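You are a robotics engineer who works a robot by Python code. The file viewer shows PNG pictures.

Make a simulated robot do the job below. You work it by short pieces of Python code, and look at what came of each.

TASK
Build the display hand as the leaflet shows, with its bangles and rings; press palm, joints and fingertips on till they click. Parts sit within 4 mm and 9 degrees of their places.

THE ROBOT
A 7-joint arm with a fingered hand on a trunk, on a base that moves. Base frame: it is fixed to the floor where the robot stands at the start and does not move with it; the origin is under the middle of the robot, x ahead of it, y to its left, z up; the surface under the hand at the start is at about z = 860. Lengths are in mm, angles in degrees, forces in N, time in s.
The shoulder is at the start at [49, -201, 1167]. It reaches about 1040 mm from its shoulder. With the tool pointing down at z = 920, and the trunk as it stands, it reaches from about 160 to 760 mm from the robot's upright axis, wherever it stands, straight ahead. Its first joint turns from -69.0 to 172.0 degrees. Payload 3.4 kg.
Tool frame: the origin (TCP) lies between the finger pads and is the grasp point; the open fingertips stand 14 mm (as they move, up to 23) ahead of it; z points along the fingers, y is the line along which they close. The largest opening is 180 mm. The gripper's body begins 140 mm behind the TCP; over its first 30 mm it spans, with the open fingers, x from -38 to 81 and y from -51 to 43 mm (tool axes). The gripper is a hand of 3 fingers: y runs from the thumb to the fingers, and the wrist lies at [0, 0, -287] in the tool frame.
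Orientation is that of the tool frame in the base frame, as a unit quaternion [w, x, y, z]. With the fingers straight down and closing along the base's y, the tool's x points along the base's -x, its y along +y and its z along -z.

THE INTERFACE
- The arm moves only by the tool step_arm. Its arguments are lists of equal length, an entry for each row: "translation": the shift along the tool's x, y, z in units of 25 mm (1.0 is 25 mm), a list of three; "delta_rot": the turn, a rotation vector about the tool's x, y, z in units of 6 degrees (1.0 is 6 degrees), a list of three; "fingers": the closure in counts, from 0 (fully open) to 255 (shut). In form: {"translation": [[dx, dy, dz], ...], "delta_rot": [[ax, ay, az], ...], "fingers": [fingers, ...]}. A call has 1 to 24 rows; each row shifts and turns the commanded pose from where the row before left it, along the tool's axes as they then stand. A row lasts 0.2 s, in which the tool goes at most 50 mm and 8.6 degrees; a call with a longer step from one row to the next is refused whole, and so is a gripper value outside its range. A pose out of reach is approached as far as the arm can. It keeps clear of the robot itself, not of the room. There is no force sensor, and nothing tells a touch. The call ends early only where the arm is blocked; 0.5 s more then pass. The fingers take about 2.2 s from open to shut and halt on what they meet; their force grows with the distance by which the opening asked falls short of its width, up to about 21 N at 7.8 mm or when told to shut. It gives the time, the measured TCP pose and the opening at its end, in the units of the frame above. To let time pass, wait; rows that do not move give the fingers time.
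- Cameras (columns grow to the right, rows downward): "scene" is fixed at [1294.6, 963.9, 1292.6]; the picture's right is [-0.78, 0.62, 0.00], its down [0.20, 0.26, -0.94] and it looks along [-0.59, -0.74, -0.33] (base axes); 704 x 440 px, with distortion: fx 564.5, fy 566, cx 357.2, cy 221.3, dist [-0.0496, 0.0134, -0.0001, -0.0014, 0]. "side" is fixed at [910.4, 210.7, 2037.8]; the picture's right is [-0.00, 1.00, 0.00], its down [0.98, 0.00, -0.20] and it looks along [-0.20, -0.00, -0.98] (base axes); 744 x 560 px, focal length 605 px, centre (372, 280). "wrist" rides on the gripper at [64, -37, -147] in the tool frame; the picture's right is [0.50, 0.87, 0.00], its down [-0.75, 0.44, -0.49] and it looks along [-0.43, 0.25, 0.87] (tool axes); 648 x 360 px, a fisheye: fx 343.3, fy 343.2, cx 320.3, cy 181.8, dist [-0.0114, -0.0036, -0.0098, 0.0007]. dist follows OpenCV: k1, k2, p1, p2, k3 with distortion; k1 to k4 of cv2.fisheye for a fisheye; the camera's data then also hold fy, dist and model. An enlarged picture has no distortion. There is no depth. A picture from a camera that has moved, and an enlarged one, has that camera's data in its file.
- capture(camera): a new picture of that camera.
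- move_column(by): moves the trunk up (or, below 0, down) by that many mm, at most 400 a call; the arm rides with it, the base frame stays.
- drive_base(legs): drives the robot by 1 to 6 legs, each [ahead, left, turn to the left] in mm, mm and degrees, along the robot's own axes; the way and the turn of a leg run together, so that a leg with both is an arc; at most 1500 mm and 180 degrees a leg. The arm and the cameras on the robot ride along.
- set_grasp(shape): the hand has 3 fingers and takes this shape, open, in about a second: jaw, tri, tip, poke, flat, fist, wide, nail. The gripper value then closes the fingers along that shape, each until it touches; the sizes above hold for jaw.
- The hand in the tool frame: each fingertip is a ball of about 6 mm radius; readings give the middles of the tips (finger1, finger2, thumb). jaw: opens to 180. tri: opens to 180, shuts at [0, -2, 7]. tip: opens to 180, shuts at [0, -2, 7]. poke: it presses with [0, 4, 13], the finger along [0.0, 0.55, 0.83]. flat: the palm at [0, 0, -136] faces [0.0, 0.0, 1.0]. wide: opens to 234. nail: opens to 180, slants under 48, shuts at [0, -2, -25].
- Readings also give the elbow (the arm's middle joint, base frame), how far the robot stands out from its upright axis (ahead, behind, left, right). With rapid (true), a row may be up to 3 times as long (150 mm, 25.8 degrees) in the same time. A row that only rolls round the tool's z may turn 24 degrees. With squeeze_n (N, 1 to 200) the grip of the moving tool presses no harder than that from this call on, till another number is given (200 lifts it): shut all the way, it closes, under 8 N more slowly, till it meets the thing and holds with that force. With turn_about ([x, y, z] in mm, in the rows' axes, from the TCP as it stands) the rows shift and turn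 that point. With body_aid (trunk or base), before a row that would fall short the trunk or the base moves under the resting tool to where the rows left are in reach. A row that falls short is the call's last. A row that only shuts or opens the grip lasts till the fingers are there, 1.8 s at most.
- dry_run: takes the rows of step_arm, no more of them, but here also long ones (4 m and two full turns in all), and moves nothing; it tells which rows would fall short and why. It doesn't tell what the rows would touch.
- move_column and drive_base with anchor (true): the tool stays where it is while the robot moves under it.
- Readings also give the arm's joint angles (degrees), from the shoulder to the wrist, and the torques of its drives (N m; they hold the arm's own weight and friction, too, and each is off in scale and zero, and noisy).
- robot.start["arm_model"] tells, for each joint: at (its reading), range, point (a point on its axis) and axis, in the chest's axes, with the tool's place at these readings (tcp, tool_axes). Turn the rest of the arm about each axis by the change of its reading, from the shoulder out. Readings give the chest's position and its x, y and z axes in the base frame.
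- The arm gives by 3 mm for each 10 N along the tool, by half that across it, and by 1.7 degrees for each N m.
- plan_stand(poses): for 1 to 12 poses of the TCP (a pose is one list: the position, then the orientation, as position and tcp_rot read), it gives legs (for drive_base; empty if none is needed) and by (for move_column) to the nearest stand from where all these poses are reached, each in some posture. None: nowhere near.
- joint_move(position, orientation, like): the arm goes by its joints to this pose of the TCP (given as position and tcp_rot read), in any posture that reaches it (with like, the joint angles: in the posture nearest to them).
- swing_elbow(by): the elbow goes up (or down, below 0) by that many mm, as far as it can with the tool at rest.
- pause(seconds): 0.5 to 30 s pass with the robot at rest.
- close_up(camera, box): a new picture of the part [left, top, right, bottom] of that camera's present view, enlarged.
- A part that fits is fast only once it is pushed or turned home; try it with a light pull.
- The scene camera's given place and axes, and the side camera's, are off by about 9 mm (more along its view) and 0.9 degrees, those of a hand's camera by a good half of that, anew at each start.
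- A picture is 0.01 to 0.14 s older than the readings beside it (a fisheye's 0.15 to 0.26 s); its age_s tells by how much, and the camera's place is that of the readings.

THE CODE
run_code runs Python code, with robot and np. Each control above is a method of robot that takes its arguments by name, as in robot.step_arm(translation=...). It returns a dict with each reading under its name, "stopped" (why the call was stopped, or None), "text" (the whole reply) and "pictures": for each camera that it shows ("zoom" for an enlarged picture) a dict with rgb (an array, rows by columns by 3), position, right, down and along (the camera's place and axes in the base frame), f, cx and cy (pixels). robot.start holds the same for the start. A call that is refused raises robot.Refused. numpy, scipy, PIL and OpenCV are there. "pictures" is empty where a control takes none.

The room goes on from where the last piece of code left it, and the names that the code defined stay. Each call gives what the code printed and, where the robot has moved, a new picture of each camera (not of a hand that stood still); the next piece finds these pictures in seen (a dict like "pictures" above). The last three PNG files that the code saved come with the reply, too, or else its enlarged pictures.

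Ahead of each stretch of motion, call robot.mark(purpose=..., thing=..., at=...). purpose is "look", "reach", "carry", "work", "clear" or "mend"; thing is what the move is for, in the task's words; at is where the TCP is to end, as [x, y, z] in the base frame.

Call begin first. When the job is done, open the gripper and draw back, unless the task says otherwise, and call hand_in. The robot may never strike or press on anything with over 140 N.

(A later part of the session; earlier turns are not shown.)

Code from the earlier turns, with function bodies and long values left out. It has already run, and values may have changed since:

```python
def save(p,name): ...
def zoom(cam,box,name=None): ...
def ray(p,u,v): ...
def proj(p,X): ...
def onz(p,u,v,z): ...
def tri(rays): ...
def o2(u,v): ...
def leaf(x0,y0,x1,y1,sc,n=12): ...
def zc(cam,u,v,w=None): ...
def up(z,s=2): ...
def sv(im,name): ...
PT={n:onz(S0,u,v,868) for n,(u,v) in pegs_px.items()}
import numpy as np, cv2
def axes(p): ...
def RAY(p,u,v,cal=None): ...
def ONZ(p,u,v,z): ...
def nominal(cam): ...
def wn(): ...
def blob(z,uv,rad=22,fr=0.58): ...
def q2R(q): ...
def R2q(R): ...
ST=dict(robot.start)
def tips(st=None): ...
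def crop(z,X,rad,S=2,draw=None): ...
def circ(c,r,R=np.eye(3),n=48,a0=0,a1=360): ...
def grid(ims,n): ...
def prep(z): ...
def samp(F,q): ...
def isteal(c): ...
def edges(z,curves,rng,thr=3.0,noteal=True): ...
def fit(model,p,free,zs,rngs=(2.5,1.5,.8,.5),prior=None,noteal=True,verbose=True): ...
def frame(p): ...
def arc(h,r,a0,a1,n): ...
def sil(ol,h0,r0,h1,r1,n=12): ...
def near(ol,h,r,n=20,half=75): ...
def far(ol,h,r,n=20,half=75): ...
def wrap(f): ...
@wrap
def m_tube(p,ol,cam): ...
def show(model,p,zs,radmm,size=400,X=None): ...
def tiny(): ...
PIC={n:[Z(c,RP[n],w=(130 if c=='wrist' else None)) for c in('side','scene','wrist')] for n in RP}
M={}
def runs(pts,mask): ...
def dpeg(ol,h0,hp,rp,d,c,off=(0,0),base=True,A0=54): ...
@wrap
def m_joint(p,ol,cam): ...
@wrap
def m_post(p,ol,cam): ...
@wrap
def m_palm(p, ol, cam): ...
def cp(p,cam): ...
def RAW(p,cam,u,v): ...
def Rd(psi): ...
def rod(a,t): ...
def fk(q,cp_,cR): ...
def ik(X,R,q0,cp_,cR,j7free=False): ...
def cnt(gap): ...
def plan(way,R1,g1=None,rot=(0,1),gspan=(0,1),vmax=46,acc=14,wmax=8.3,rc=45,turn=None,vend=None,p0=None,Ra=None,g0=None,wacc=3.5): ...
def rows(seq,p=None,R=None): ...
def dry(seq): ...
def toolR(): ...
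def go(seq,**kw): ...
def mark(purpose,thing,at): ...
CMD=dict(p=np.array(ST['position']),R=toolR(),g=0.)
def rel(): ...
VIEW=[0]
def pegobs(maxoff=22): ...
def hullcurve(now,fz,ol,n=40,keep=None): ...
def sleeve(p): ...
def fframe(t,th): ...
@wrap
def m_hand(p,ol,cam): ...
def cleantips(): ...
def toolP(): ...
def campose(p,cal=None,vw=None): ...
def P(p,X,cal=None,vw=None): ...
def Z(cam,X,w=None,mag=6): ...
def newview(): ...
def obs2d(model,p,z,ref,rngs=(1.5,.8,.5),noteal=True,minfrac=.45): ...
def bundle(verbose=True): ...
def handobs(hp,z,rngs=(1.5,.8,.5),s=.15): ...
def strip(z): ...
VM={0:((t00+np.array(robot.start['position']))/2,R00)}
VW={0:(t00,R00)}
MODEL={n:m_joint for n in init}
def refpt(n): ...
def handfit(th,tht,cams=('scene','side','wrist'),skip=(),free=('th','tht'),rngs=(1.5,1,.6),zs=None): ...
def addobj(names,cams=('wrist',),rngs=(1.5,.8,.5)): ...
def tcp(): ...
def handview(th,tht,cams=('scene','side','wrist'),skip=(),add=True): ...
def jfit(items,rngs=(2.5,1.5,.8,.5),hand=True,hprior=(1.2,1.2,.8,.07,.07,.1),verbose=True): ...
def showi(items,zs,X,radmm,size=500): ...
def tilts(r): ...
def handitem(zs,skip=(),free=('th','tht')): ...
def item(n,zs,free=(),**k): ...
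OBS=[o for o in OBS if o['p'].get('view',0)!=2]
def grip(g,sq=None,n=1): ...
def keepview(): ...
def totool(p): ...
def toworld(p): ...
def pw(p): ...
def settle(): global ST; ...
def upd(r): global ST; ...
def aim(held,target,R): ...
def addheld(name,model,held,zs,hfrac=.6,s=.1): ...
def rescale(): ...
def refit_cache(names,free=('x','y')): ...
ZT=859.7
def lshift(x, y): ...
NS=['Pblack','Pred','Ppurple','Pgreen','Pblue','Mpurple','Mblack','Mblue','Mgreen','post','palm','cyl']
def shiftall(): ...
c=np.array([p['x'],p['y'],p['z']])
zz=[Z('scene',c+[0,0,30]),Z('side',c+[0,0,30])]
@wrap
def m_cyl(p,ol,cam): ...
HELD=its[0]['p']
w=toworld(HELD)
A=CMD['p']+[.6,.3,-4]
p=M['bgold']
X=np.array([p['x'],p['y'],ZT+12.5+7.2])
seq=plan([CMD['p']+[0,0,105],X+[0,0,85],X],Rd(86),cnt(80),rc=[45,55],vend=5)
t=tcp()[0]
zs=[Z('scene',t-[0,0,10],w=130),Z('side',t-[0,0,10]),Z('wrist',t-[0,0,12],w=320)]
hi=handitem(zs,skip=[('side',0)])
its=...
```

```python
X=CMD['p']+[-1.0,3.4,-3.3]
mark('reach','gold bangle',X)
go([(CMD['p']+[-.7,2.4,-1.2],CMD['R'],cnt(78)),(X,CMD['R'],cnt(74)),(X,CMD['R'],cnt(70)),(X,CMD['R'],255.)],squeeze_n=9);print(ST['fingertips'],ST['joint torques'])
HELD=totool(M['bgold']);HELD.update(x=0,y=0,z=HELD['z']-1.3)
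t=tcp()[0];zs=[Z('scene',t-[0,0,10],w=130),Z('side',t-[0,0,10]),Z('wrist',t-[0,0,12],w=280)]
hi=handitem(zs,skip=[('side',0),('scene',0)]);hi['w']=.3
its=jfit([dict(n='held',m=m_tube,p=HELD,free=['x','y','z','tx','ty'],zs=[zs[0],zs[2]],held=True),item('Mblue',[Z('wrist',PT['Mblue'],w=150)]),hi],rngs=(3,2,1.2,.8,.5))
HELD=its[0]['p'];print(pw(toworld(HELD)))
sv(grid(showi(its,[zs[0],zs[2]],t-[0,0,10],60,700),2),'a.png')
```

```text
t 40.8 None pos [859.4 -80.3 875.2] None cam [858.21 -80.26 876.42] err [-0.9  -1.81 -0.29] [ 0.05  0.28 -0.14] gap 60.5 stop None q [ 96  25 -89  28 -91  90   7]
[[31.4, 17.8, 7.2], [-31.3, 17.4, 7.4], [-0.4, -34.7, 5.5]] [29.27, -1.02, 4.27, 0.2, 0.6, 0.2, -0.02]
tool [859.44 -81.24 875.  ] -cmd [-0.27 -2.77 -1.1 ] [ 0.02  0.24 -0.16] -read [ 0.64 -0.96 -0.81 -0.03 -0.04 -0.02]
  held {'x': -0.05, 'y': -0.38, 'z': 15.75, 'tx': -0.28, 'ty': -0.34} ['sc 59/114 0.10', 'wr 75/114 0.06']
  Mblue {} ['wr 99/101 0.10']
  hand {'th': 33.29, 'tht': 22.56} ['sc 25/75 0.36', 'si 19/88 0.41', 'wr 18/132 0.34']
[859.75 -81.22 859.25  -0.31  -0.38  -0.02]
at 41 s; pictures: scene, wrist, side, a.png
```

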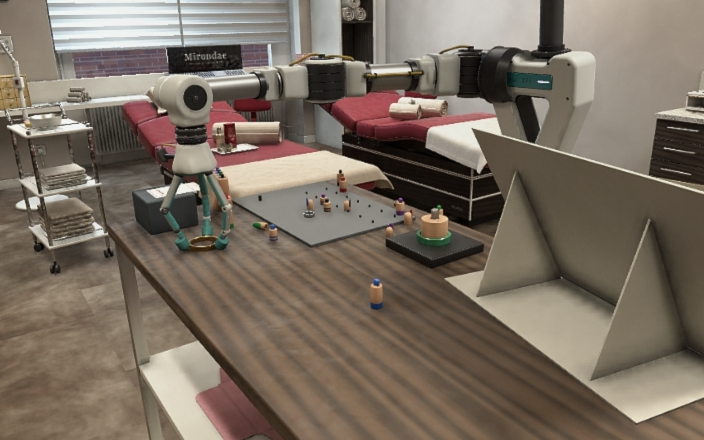

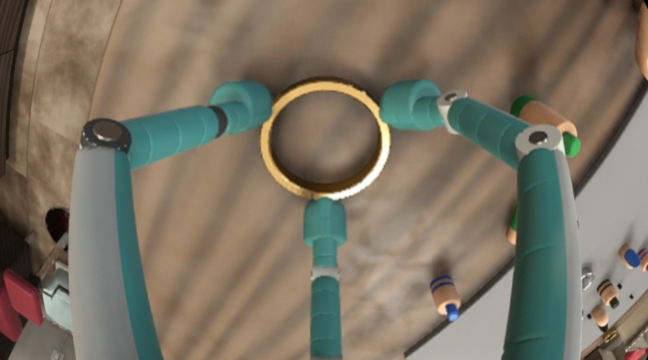

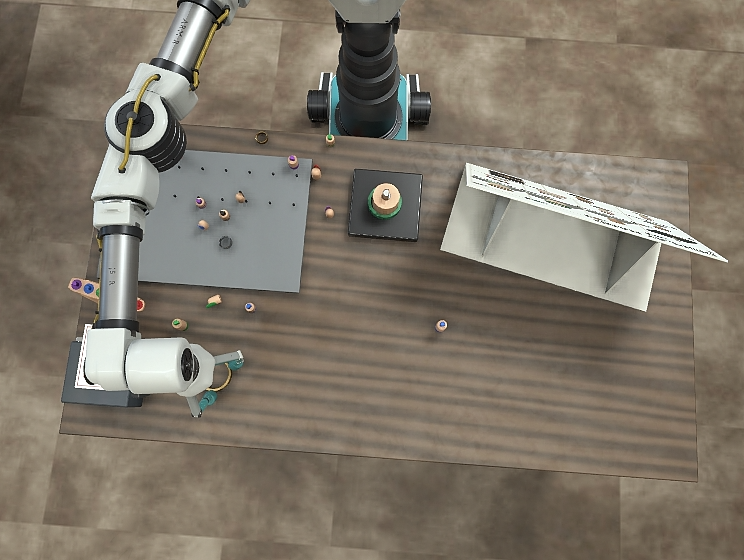

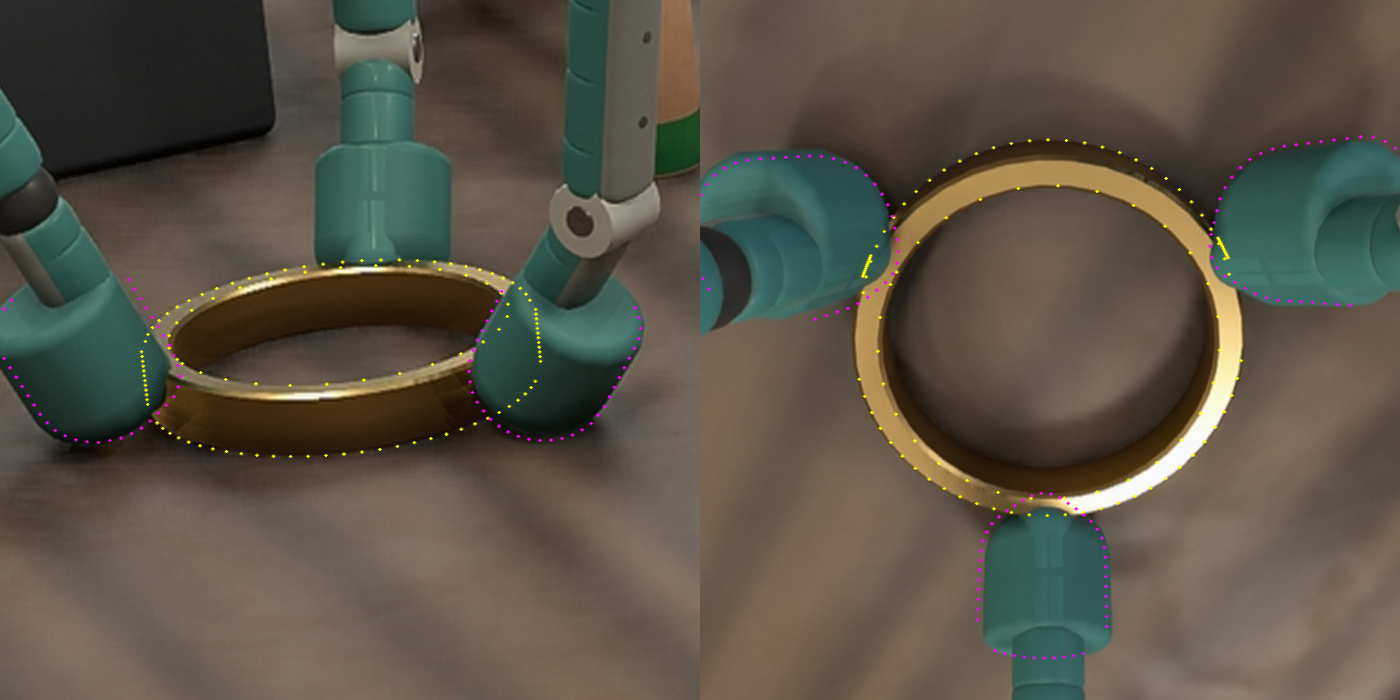

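```python
X=aim(HELD,[M['cylp']['x'],M['cylp']['y'],879+45.7+5],Rd(86))+[.6,-.8,0]
seq=plan([CMD['p']+[-5,5,110],X+[0,0,50],X],Rd(86),rc=[70,25],vend=6);print(len(seq),X)
mark('carry','gold bangle',X);go(seq)
t=tcp()[0];zs=[Z('scene',t-[0,0,30],w=130),Z('side',t-[0,0,25]),Z('wrist',t-[0,0,25],w=280)]
@wrap
def m_cyl(p,ol,cam):
    return [far(ol,p['h']-.4,p['r']-.2,30,85)]+sil(ol,16,p['r'],p['h']-1,p['r'])
MODEL['cylp']=m_cyl
its=jfit([dict(n='held',m=m_tube,p=HELD,free=['x','y','z','tx','ty'],zs=zs,held=True),item('cylp',[zs[0],zs[2]])],rngs=(2,1.2,.8,.5))
HELD=its[0]['p'];print(pw(toworld(HELD)),pw(M['cylp']))
sv(grid(showi(its,zs,t-[0,0,25],55,480),3),'a.png')
```

```text
18 [518.17 243.17 945.45]
t 45.6 None pos [517.9 240.  947.3] None cam [519.07 241.62 947.76] err [ 0.31 -2.35  2.08] [ 0.1   0.41 -0.06] gap 60.3 stop None q [103  22 -88 105 -82  93  87]
tool [517.33 241.9  946.16] -cmd [-0.84 -1.26  0.71] [ 0.09  0.41 -0.06] -read [-1.15  1.09 -1.37 -0.01  0.    0.  ]
  held {'x': -0.57, 'y': -0.18, 'z': 16.2, 'tx': -0.21, 'ty': -0.33} ['sc 58/114 0.09', 'si 67/114 0.10', 'wr 75/114 0.06']
  cylp {} ['sc 28/54 0.23', 'wr 16/54 0.31']
[517.44 242.49 929.96  -0.17  -0.19   0.08] [517.95 243.99 879.34   0.     0.     0.  ]
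at 46 s; pictures: scene, wrist, side, a.png
```

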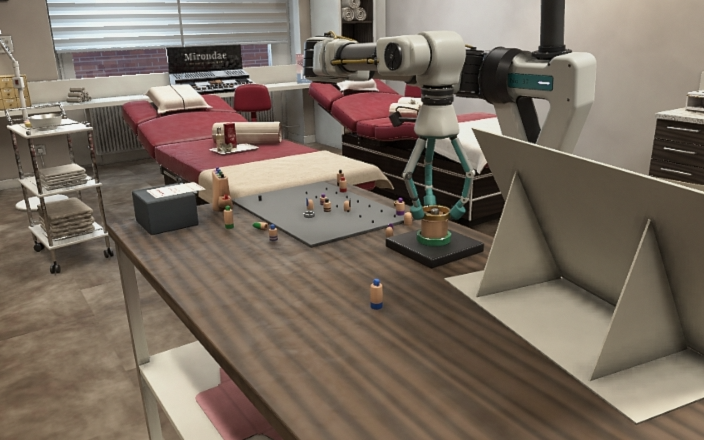

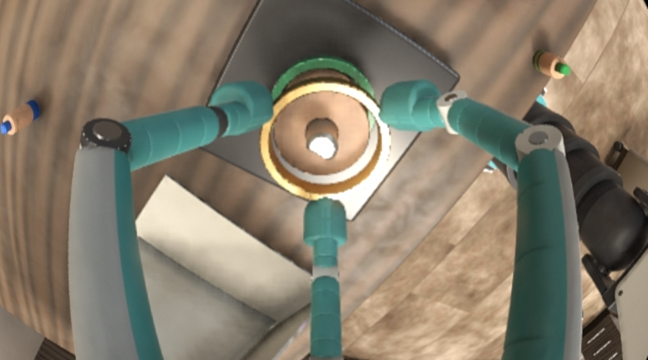

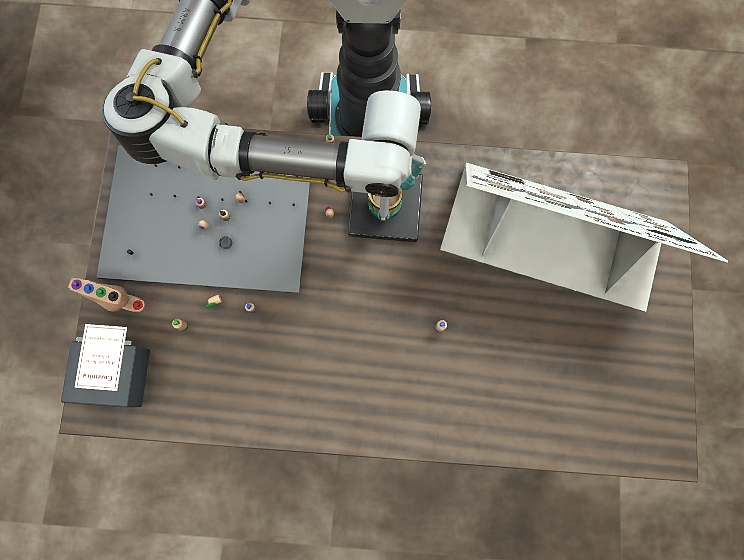

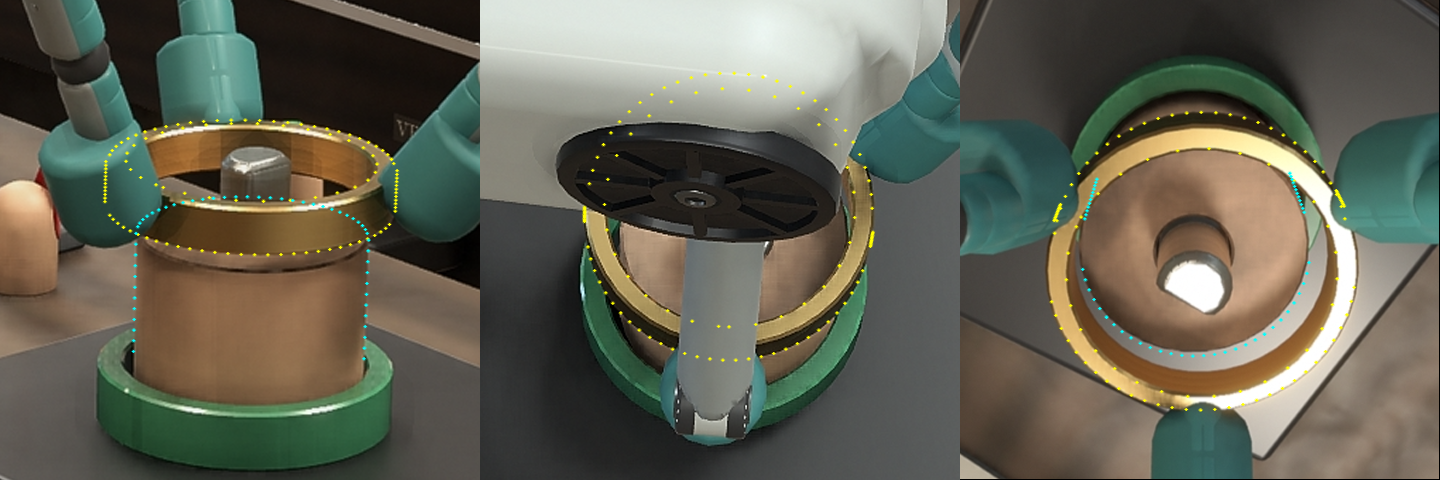

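```python
w=toworld(HELD);A=CMD['p']+[.6,1.1,-4];X=A+[0,0,894.0-w['z']+4]
mark('carry','gold bangle',X);go(plan([A,X],CMD['R'],vmax=14,acc=5,vend=3,rc=2))
mark('clear','gold bangle',CMD['p']+[0,0,80]);grip(cnt(80),200)
M['palm']=fit(m_palm,M['palm'],['x','y','yaw','s','h','yt','ht'],PIC['palm'],rngs=(.8,.5))
p=M['palm'];u=np.array([np.cos(np.radians(p['yaw'])),np.sin(np.radians(p['yaw'])),0])
CMD['p']=CMD['p']+[0,-2,0]
X=np.array([p['x'],p['y'],p['z']+p['h']-25+7])-7.8*u;Rp=Rd(p['yaw']+90);print(X)
seq=plan([CMD['p']+[0,0,110],X+[0,0,105],X+[0,0,48]],Rp,cnt(70),rot=(.1,.8),gspan=(.2,.8),rc=[45,45],vend=8);print(len(seq))
mark('reach','palm',X);go(seq)
t=tcp()[0];c=refpt('palm');zs=[Z('scene',c,w=120),Z('side',c),Z('wrist',c,w=280)]
hi=handitem(zs,skip=[('side',0)]);hi['w']=.4
its=jfit([item('palm',[zs[0],zs[2]]),hi],rngs=(3,2,1.2,.8,.5))
print(pw(toworld(totool(M['palm']))),frame(totool(M['palm']))[0],ST['fingertips'])
sv(grid(showi(its,zs,c,70,560),3),'a.png')
```

```text
t 47.2 None pos [520.1 243.2 910.9] None cam [520.75 243.65 909.92] err [ 1.65 -0.84  0.92] [-0.05  0.32 -0.1 ] gap 60.3 stop None q [100  22 -90 105 -86  91  87]
t 48.5 None pos [521.2 243.9 909.9] None cam [520.56 245.15 910.2 ] err [2.11 0.26 0.56] [-0.05  0.27 -0.08] gap 79.2 stop None q [100  22 -90 105 -86  91  87]
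  tips [[39.1, 22.9, 7.2], [-39.8, 23.1, 7.3], [-0.2, -45.6, 7.2]]
{'x': 714.49, 'y': -288.68, 'yaw': -16.8, 's': 24.19, 'h': 88.05, 'yt': 66.5, 'ht': 43.75} ['side 242/280 med0.05', 'scene 226/279 med0.08', 'wrist 208/350 med0.11']
[ 707.03 -286.43  929.69]
20
t 53.0 None pos [ 707.6 -286.1  978.6] None cam [ 707.   -284.92  978.07] err [0.27 0.92 0.64] [-0.05  0.1  -0.13] gap 70.3 stop None q [105  60 -87  60 -92 101  17]
tool [ 709.14 -285.28  978.08] -cmd [2.12 1.15 0.39] [-0.05  0.08 -0.14] -read [ 1.85  0.23 -0.25  0.   -0.01 -0.01]
  palm {} ['sc 211/279 0.12', 'wr 102/356 0.23']
  hand {'th': 31.27, 'tht': 19.07} ['sc 52/109 0.32', 'si 20/81 0.22', 'wr 63/129 0.20']
[ 714.49 -288.68  859.64   -0.      0.    -16.8 ] [  1.55  -6.25 118.43] [[36.3, 20.4, 6.5], [-36.0, 21.0, 7.4], [0.4, -41.3, 6.8]]
at 53 s; pictures: scene, wrist, side, a.png
```

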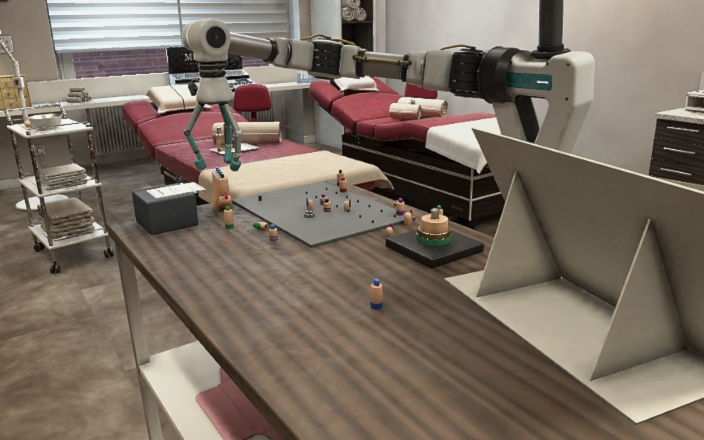

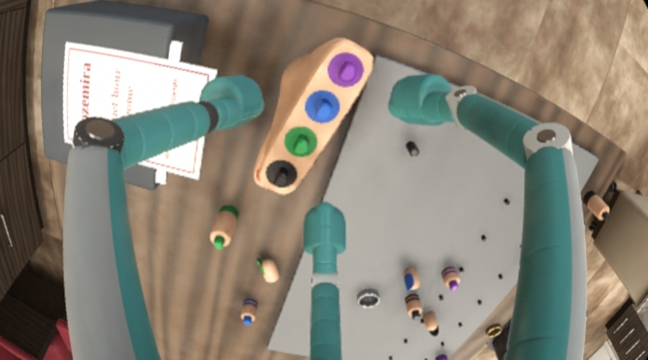

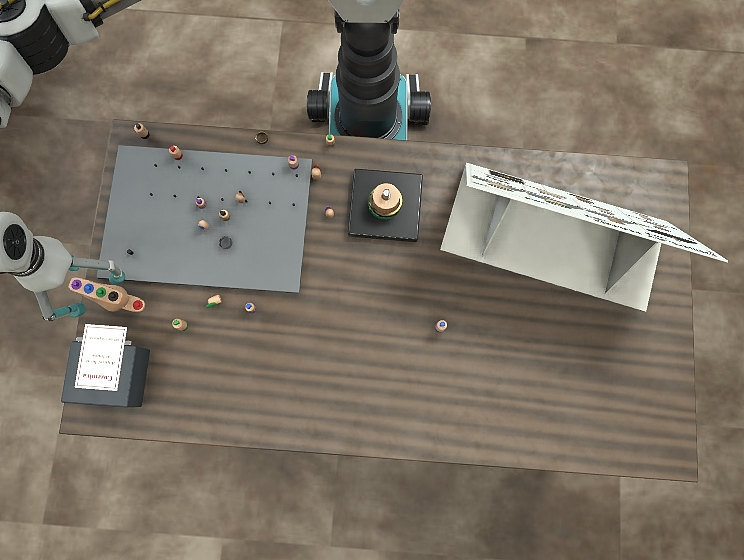

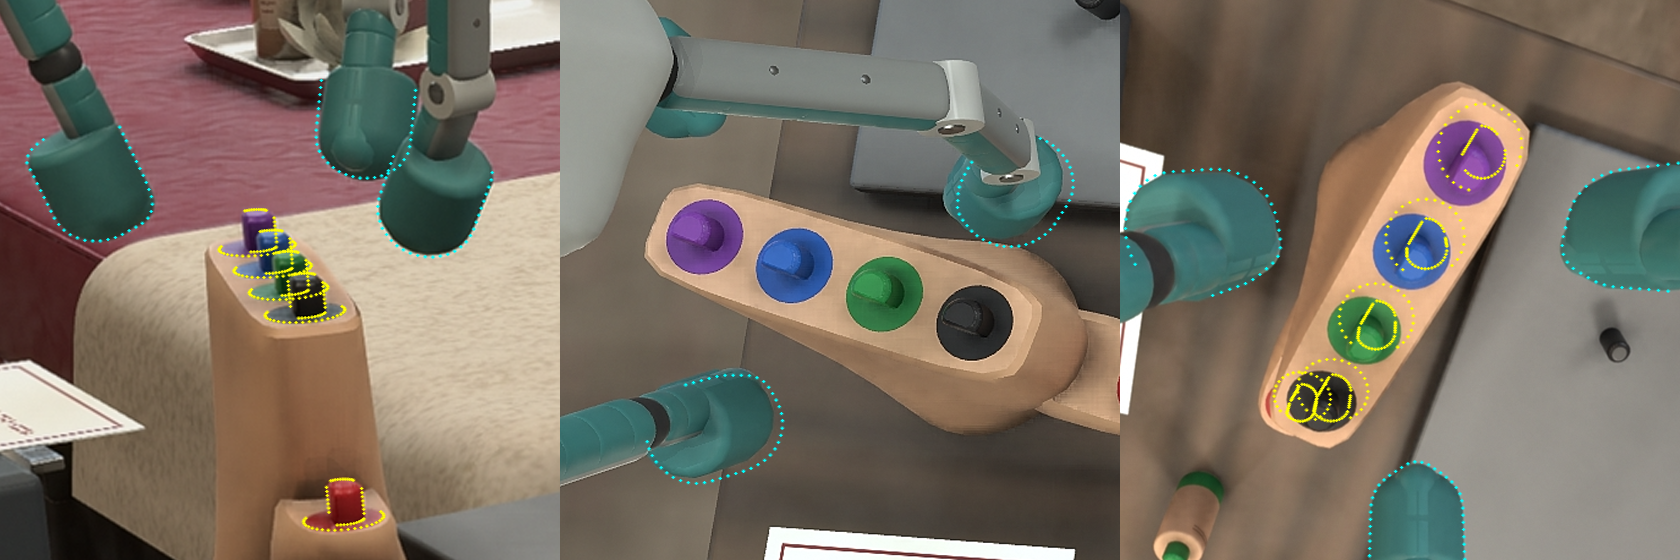

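```python
lib9=r'''
def coarse(z,curves,rmm,sc):
    F=prep(z)
    if 'G' not in z:
        F2=cv2.GaussianBlur(F,(0,0),max(.25*sc,.5));z['G']=(cv2.Sobel(F2,cv2.CV_32F,1,0)/8,cv2.Sobel(F2,cv2.CV_32F,0,1)/8)
    gx,gy=z['G'];U=[];N=[]
    for c in curves:
        q=P(z,c);t=np.gradient(q,axis=0);t/=np.linalg.norm(t,axis=1)[:,None]+1e-9;U.append(q);N.append(np.stack([-t[:,1],t[:,0]],1))
    U=np.vstack(U)-.5;N=np.vstack(N);st=max(.3*sc,1);s=np.arange(-rmm*sc,rmm*sc+.1,st);H,W=F.shape[:2];S=np.zeros((len(s),len(s)))
    for i,dv in enumerate(s):
        v=np.clip(np.round(U[:,1]+dv).astype(int),0,H-1)[None];u=np.clip(np.round(U[None,:,0]+s[:,None]).astype(int),0,W-1)
        a=np.linalg.norm(gx[v,u]*N[None,:,0,None]+gy[v,u]*N[None,:,1,None],axis=2);b=np.linalg.norm(-gx[v,u]*N[None,:,1,None]+gy[v,u]*N[None,:,0,None],axis=2)
        S[i]=np.sqrt(np.clip(a-b,0,25)).mean(1)
    S*=1-.15*(s[:,None]**2+s[None]**2)/(rmm*sc)**2
    i,j=np.unravel_index(S.argmax(),S.shape);return np.array([s[j],s[i]])
def snaptool(model,p,z,rmm=7):
    """shift the tool estimate horizontally so that a fixed part matches in the wrist picture"""
    o,R,_=campose(z);cs=model(p,o,'wrist');c=np.vstack(cs).mean(0);sc=z['f']/((c-o)@R[:,2]);d=coarse(z,cs,rmm,sc)
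    Xs=ONZ(z,*(P(z,c)[0]+d),c[2]);v=VIEW[0];VW[v]=(VW[v][0]+c-Xs,VW[v][1]);print('snap',c-Xs)
def snapheld(model,p,z,rmm=4):
    t,Rt=tcp();o,R,_=campose(z);cs=[c@Rt.T+t for c in model(p,(o-t)@Rt,z['cam'])];c=np.vstack(cs).mean(0);sc=z['f']/((c-o)@R[:,2]);d=coarse(z,cs,rmm,sc)
    e=(ONZ(z,*(P(z,c)[0]+d),c[2])-c)@Rt;print('snapheld',e);return dict(p,x=p['x']+e[0],y=p['y']+e[1],z=p['z']+e[2])
'''
exec(lib9)
v=VIEW[0];VW[v]=(VM[v][0].copy(),VM[v][1].copy())
p4=dict(M['palm'],which=range(4));snaptool(m_palm,p4,zs[2])
zw={n:Z('wrist',PT[n],w=130) for n in('Pgreen','Mblue','Mpurple','Mblack')}
hi=handitem(zs,skip=[('side',0)]);hi['w']=.4
its=jfit([dict(n='palm',m=m_palm,p=p4,zs=[zs[2]]),hi]+[item(n,[z]) for n,z in zw.items()],rngs=(1.5,1,.7,.5),hprior=(3,3,1,.1,.1,.1))
b=obs2d(m_palm,p4,zs[2],PT['palm'],(.8,.5));OBS.append(dict(p=strip(zs[2]),n='palm',uv=b[0],s=.08*b[1]))
addobj(list(zw))
def addhand(it,zs,s=.5):
    for z in zs:
        if z['cam']!='wrist': handobs(dict(it['p'],x=tcp()[0][0],y=tcp()[0][1],z=tcp()[0][2],R0=tcp()[1]),z,(1.5,.8,.5),s=s)
    print()
addhand(its[1],zs)
for o in OBS:
    if 'tool' in o and o['p']['view']<=2: o['s']*=1.8
def addpeg(names):
    for n in names:
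        z=Z('wrist',PT[n],w=130);o,R,_=campose(z);sc=z['f']/((PT[n]-o)@R[:,2]);b=blob(z,P(z,PT[n])[0],rad=int((13 if n=='p14' else 9)*sc),fr=.55)
        if b and np.linalg.norm(b[0]-P(z,PT[n])[0])<2*sc: OBS.append(dict(p=strip(z),n=n,uv=b[0],s=.25*sc));print(n,np.round((b[0]-P(z,PT[n])[0])/sc,2),end=' ')
    print()
addpeg(['p14','p7','p8'])
bundle();shiftall()
for n in NS: print(n,np.round([M[n][k] for k in 'xyz'],2))
print(np.linalg.norm(PT['p6']-PT['p0'])/6)
sv(grid(showi(its,zs,refpt('palm'),70,500),3),'a.png')
```

```text
snap [-0.52 -3.6   0.  ]
tool [ 706.9  -289.57  978.63] -cmd [-0.13 -3.15  0.94] [-0.08  0.2  -0.15] -read [-0.4  -4.06  0.3  -0.03  0.11 -0.02]
  palm {} ['wr 240/299 0.05']
  hand {'th': 35.52, 'tht': 22.38} ['sc 37/109 0.41', 'si 25/83 0.22', 'wr 45/133 0.27']
  Pgreen {} ['wr 122/123 0.06']
  Mblue {} ['wr 108/119 0.08']
  Mpurple {} ['wr 107/120 0.10']
  Mblack {} ['wr 111/120 0.09']
Pgreen wrist [-0.05 -0.05]; Mblue wrist [0.02 0.05]; Mpurple wrist [-0.04 -0.1 ]; Mblack wrist [0.1  0.15]; 
scene f 0 [-0.48 -1.7 ]; scene f 1 [ 0.01 -0.55]; scene f 2 [-0.26 -1.15]; side f 1 [-0.69 -0.7 ]; side f 2 [-1.83 -0.62]; 
p14 [ 0.01 -0.06] p7 [-0.08 -0.04] p8 [-0.07 -0.06] 
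side [ 4.46 -2.53  0.01 -0.32  0.21 -0.53  0.03] rms/s 0.92
scene [ 3.7   4.31  6.34 -0.16  0.12  1.08 -0.1 ] rms/s 0.69
wrist [-3.42  5.09  0.72 -0.79  0.23 -0.44  0.16] rms/s 0.65
worst [('side', 18, 'f2', [-2.8, -0.6]), ('side', 1, 'f1', [2.6, 0.6]), ('wrist', 2, 'f0', [-1.8, -1.2]), ('scene', 18, 'f0', [-0.5, -1.9]), ('side', 1, 'f2', [1.2, 1.5])]
view 0 [-1.68 -0.92 -0.17  0.01 -0.02 -0.04]
view 1 [-0.26  0.98 -0.32 -0.06  0.03 -0.03]
view 2 [ 0.33  0.26 -0.08 -0.01 -0.   -0.03]
view 4 [ 0.38  0.07  0.79  0.07 -0.17  0.09]
view 18 [-0.23 -2.19 -0.09  0.03  0.1  -0.01]
Pblack [ 369.03 -257.2   860.04]
Pred [ 417.49 -182.15  868.12]
Ppurple [434.29  56.14 868.02]
Pgreen [ 767.21 -147.87  860.36]
Pblue [763.64 352.57 860.4 ]
Mpurple [ 521.58 -126.28  868.28]
Mblack [546.78 -76.55 868.27]
Mblue [731.5  -16.57 860.45]
Mgreen [382.17 129.63 860.12]
post [518.04 244.33 879.28]
palm [ 714.66 -287.09  860.05]
48.1843004845955
at 53 s; pictures: a.png
```

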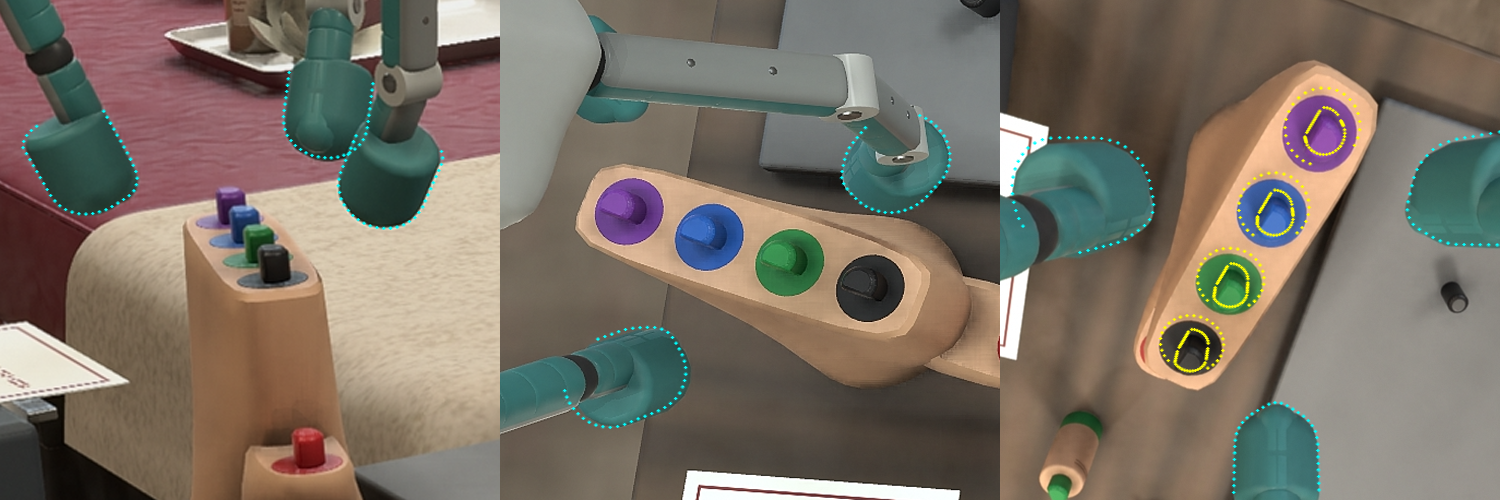

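```python
ZT=860.25;ZM=868.2
M['palm']=fit(m_palm,M['palm'],['x','y','yaw','s','h','yt','ht'],PIC['palm'],rngs=(.8,.5))
p4=dict(M['palm'],which=range(4))
its=jfit([dict(n='palm',m=m_palm,p=p4,zs=[zs[2]])]+[item(n,[z]) for n,z in zw.items()],rngs=(1,.7,.5),hprior=(3,3,1,.1,.1,.1))
p=M['palm'];u=np.array([np.cos(np.radians(p['yaw'])),np.sin(np.radians(p['yaw'])),0])
Xt=np.array([p['x'],p['y'],p['z']+p['h']-25+7])-7.3*u;d=Xt-tcp()[0];print(d)
X=CMD['p']+d
mark('reach','palm',X);go(plan([CMD['p']+[d[0],d[1],-12],X],CMD['R'],cnt(66),vmax=20,acc=8,vend=4,rc=8))
t=tcp()[0];c=refpt('palm');zs=[Z('scene',c-[0,0,20],w=120),Z('side',c),Z('wrist',c,w=340)]
snaptool(m_palm,p4,zs[2],5)
hi=handitem(zs,skip=[('side',0),('scene',0)]);hi['w']=.3
its=jfit([dict(n='palm',m=m_palm,p=p4,zs=[zs[2]]),hi],rngs=(1.5,1,.7,.5),hprior=(3,3,1,.1,.1,.1))
print(frame(totool(M['palm']))[0],ST['fingertips'])
sv(grid(showi(its,zs,c-[0,0,15],70,560),3),'a.png')
```

```text
{'x': 714.65, 'y': -287.1, 'yaw': -16.78, 's': 24.11, 'h': 88.06, 'yt': 66.26, 'ht': 43.86} ['side 240/280 med0.04', 'scene 225/279 med0.08', 'wrist 217/350 med0.13']
tool [ 707.02 -287.86  978.67] -cmd [-0.   -1.43  0.98] [-0.09  0.16 -0.16] -read [-0.27 -2.34  0.33 -0.04  0.07 -0.03]
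  palm {} ['wr 242/299 0.06']
  Pgreen {} ['wr 122/123 0.09']
  Mblue {} ['wr 112/119 0.08']
  Mpurple {} ['wr 105/120 0.09']
  Mblack {} ['wr 115/120 0.09']
[  0.63   2.86 -48.56]
t 54.6 None pos [ 705.4 -284.5  930.6] None cam [ 706.59 -283.2   929.54] err [-1.67 -0.28  0.94] [-0.01  0.16 -0.18] gap 66.4 stop None q [100  61 -88  63 -91  96  18]
snap [ 0.93 -0.93  0.  ]
tool [ 707.06 -284.74  929.88] -cmd [-0.6  -1.17  0.75] [-0.01  0.17 -0.23] -read [ 1.06 -0.89 -0.19 -0.01  0.01 -0.04]
  palm {} ['wr 255/298 0.05']
  hand {'th': 34.32, 'tht': 20.58} ['sc 16/75 0.63', 'si 43/83 0.28', 'wr 46/130 0.25']
[-0.04 -8.14 69.81] [[34.3, 19.5, 7.5], [-33.8, 20.0, 7.3], [0.0, -39.2, 7.3]]
at 55 s; pictures: scene, wrist, side, a.png
```

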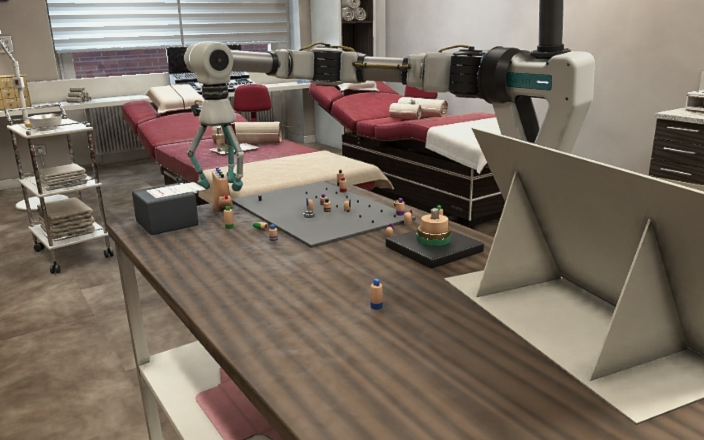

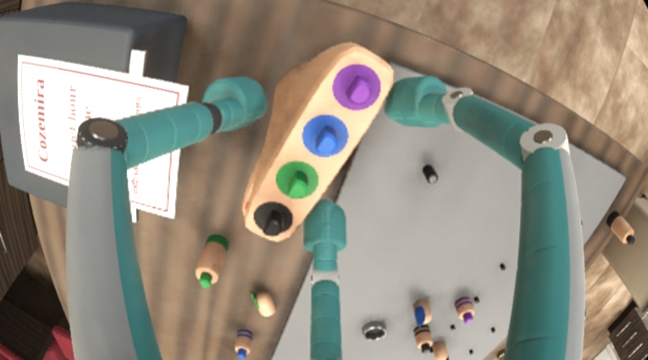

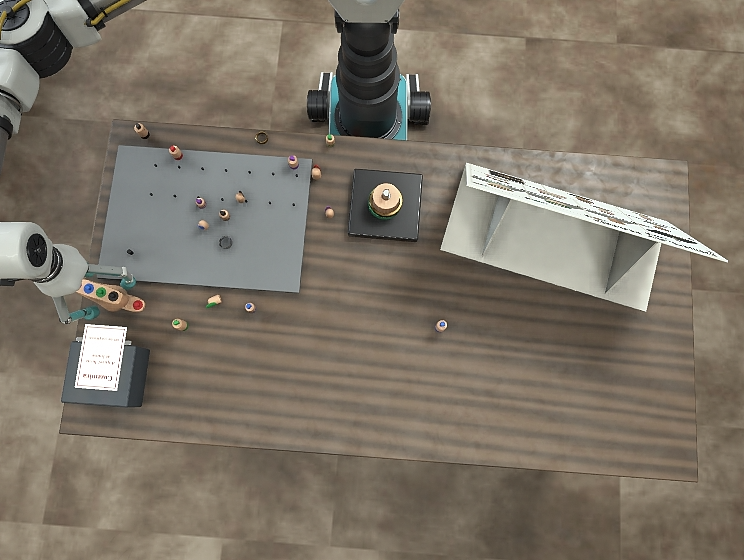

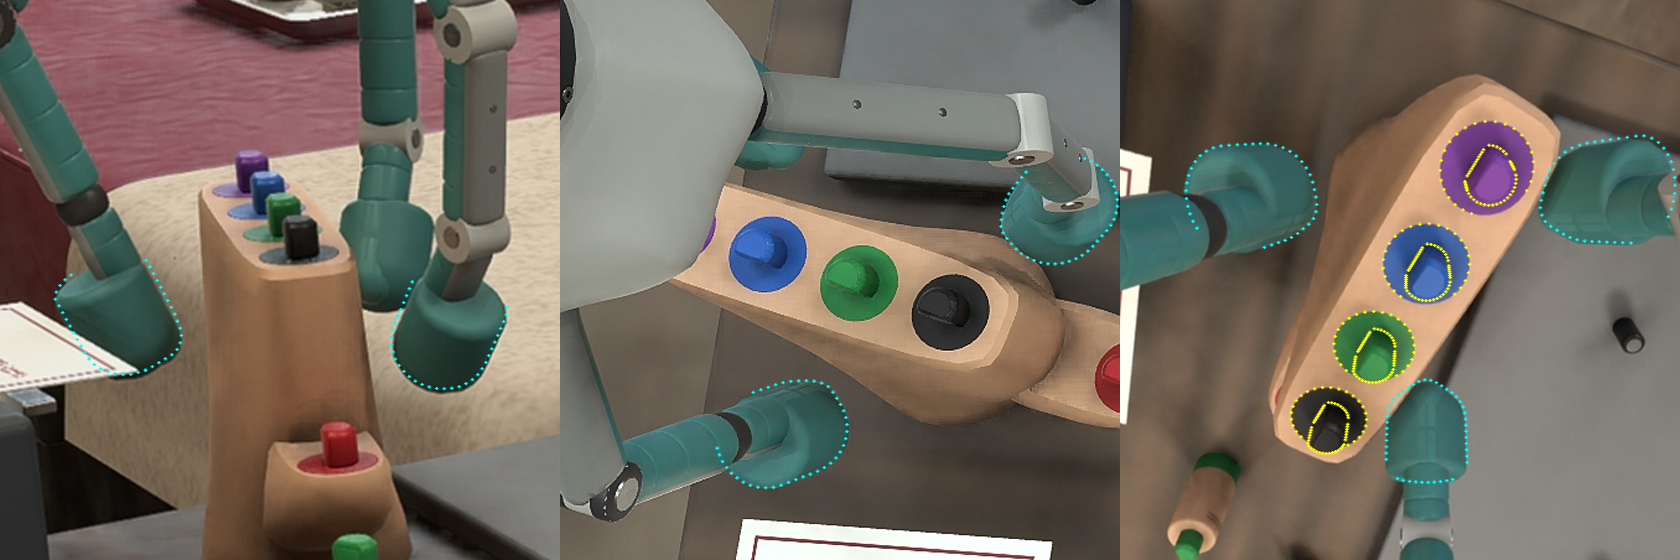

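```python
HELD=totool(M['palm']);HELD['which']=range(4)
mark('reach','palm',CMD['p'])
go([(CMD['p'],CMD['R'],cnt(56)),(CMD['p'],CMD['R'],cnt(47)),(CMD['p'],CMD['R'],cnt(40)),(CMD['p'],CMD['R'],255.)],squeeze_n=200);print(ST['fingertips']);keepview()
t=tcp()[0];c=refpt('palm');zs=[Z('scene',c-[0,0,20],w=120),Z('side',c),Z('wrist',c,w=260)]
HELD=snapheld(m_palm,HELD,zs[2])
its=jfit([dict(n='held',m=m_palm,p=HELD,free=['x','y','z','tx','ty','yaw'],zs=[zs[2]],held=True)]+[item(n,[Z('wrist',PT[n],w=130)]) for n in('Pgreen','Mpurple','Mblue')],rngs=(1.5,1,.7,.5),hprior=(3,3,1,.1,.1,.1))
HELD=its[0]['p'];print(pw(toworld(HELD)))
its[0]['zs']=zs
sv(grid(showi(its,zs,c-[0,0,15],70,560),3),'a.png')
```

```text
t 57.4 None pos [ 706.8 -282.2  928.8] None cam [ 706.28 -282.09  929.85] err [-1.12  1.43  0.2 ] [ 0.08  0.19 -0.14] gap 40.6 stop None q [100  61 -88  63 -91  96  18]
[[10.1, 8.5, 4.1], [-9.8, 9.3, 2.9], [-0.3, -28.5, 6.2]]
snapheld [-1.17 -2.21 -0.01]
tool [ 706.92 -284.51  928.14] -cmd [-0.74 -0.94 -0.98] [-0.03  0.16 -0.23] -read [ 0.38 -2.36 -1.18 -0.11 -0.03 -0.08]
  held {'x': -0.08, 'y': -9.71, 'z': 67.95, 'tx': -0.28, 'ty': 0.61, 'yaw': -0.2} ['wr 272/299 0.04']
  Pgreen {} ['wr 100/104 0.10']
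  Mpurple {} ['wr 106/120 0.07']
  Mblue {} ['wr 112/119 0.08']
[ 716.04 -287.32  860.17   -0.11    0.65  -16.99]
at 57 s; pictures: scene, wrist, side, a.png
```

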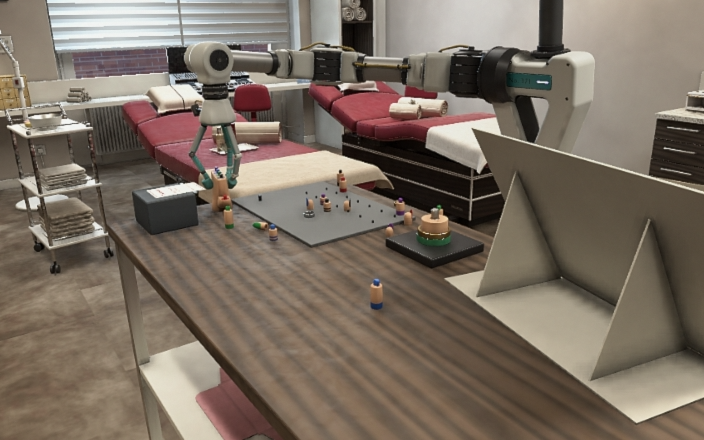

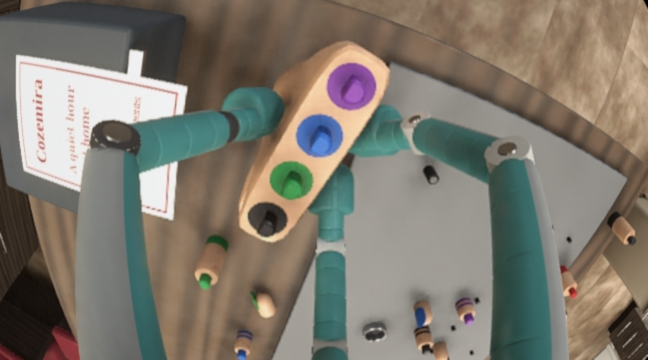

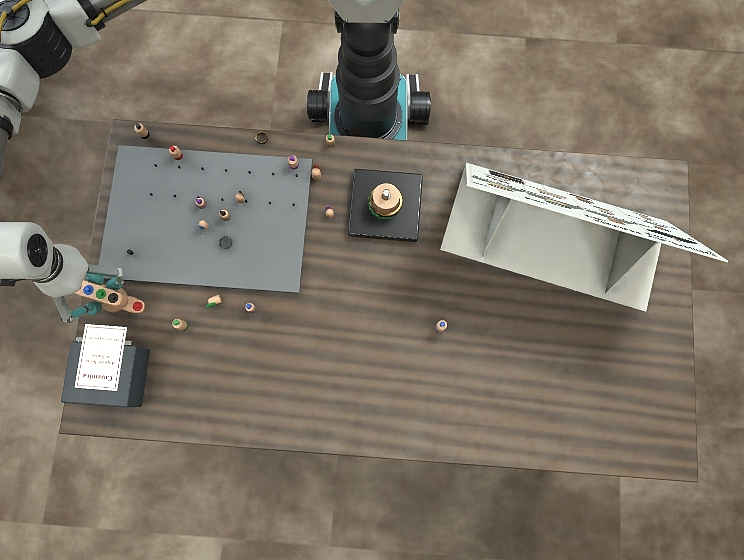

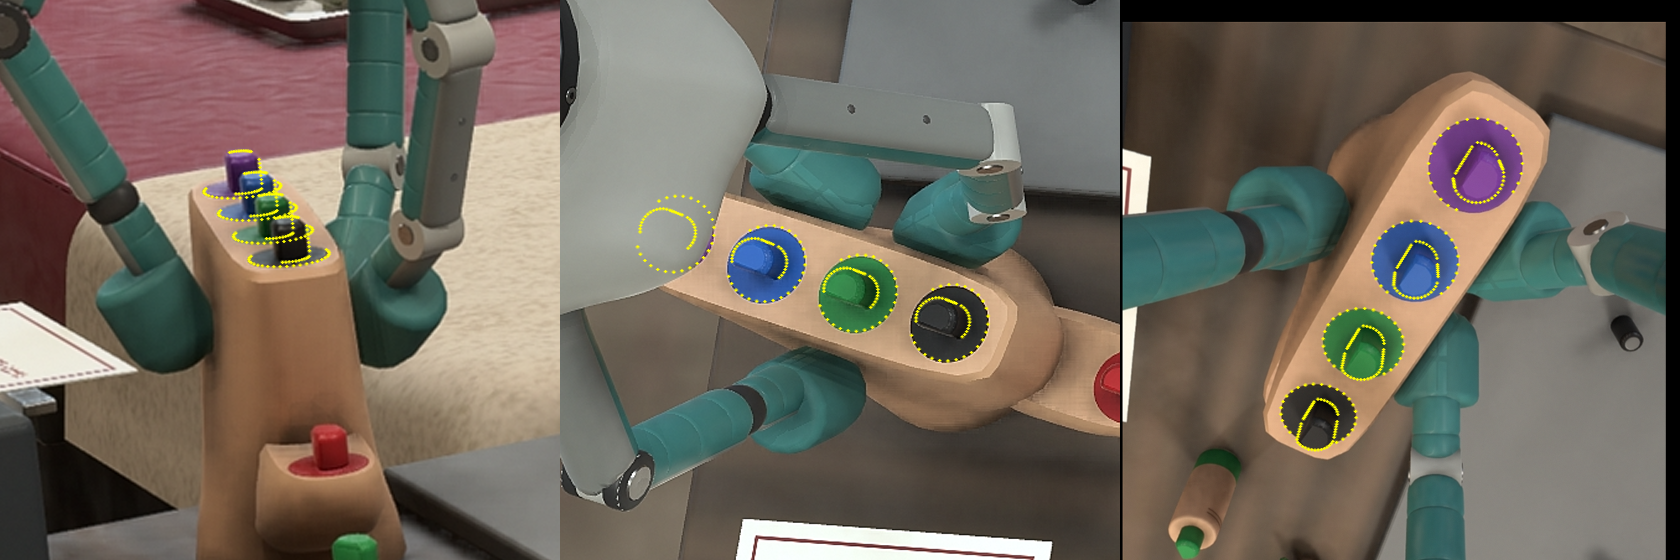

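```python
def Rfor(held,yaw,tx=0,ty=0):
    return frame(dict(x=0,y=0,z=0,yaw=yaw,tx=tx,ty=ty))[1]@frame(held)[1].T
YAW=85.7+(-16.78+17.13)*0.7;print(YAW)
M['post']=fit(m_post,M['post'],['x','y','z'],PIC['post'],rngs=(.8,.5));p=M['post']
Rt=Rfor(HELD,YAW);X=aim(HELD,[p['x'],p['y'],p['z']+64.6+6],Rt)+[.3,-.5,0]
seq=plan([CMD['p']+[0,0,125],X+[0,0,40],X],Rt,rot=(.15,.85),rc=[60,30],vend=5,acc=12);print(len(seq),X)
mark('carry','palm',X);go(seq);print(ST['fingertips'])
t=tcp()[0];c=t-[0,0,25];zs=[Z('scene',c,w=135),Z('side',c),Z('wrist',t+[0,0,15],w=260)]
HELD=snapheld(m_palm,HELD,zs[2]);HELD['which']=range(5)
hi=handitem(zs,skip=[('side',0),('side',1),('side',2)]);hi['w']=.2
its=jfit([dict(n='held',m=m_palm,p=HELD,free=['x','y','z','tx','ty','yaw'],zs=zs,held=True)],rngs=(2.5,1.5,1,.7,.5))
HELD=its[0]['p'];print(pw(toworld(HELD)),pw(M['post']))
its[0]['p']=dict(HELD,rb=26)
sv(grid(showi(its,zs,c,80,620),3),'a.png')
```

```text
85.94500000000001
{'x': 518.04, 'y': 244.32, 'z': 879.25} ['side 62/75 med0.10', 'scene 80/83 med0.09', 'wrist 70/87 med0.07']
25 [ 517.94  233.58 1017.72]
t 60.5 None pos [ 605.8    0.1 1059.3] None cam [ 605.42   -0.87 1060.13] err [1.08 2.06 3.64] [ 0.08 -0.01  0.07] gap 40.7 stop None q [112  50 -85  96 -78 106   0]
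t 63.7 None pos [ 519.2  235.8 1019.1] None cam [ 520.29  235.74 1019.09] err [1.8  2.19 1.38] [ 0.11  0.33 -0.17] gap 40.2 stop None q [108  23 -84 102 -76  97  -5]
[[10.1, 8.5, 4.1], [-11.3, 7.2, 3.6], [-0.1, -29.9, 6.0]]
snapheld [ 0.34 -0.3  -0.  ]
tool [ 519.1   236.2  1018.22] -cmd [1.16 2.62 0.5 ] [ 0.12  0.33 -0.18] -read [-0.65  0.43 -0.88  0.   -0.01 -0.01]
  held {'x': 0.14, 'y': -11.6, 'z': 68.42, 'tx': -0.39, 'ty': -0.51, 'yaw': -0.58} ['sc 280/350 0.08', 'si 121/280 0.08', 'wr 306/374 0.06']
[519.49 248.45 949.91   1.23   0.14  85.38] [518.04 244.32 879.25   0.     0.    85.7 ]
at 64 s; pictures: scene, wrist, side, a.png
```

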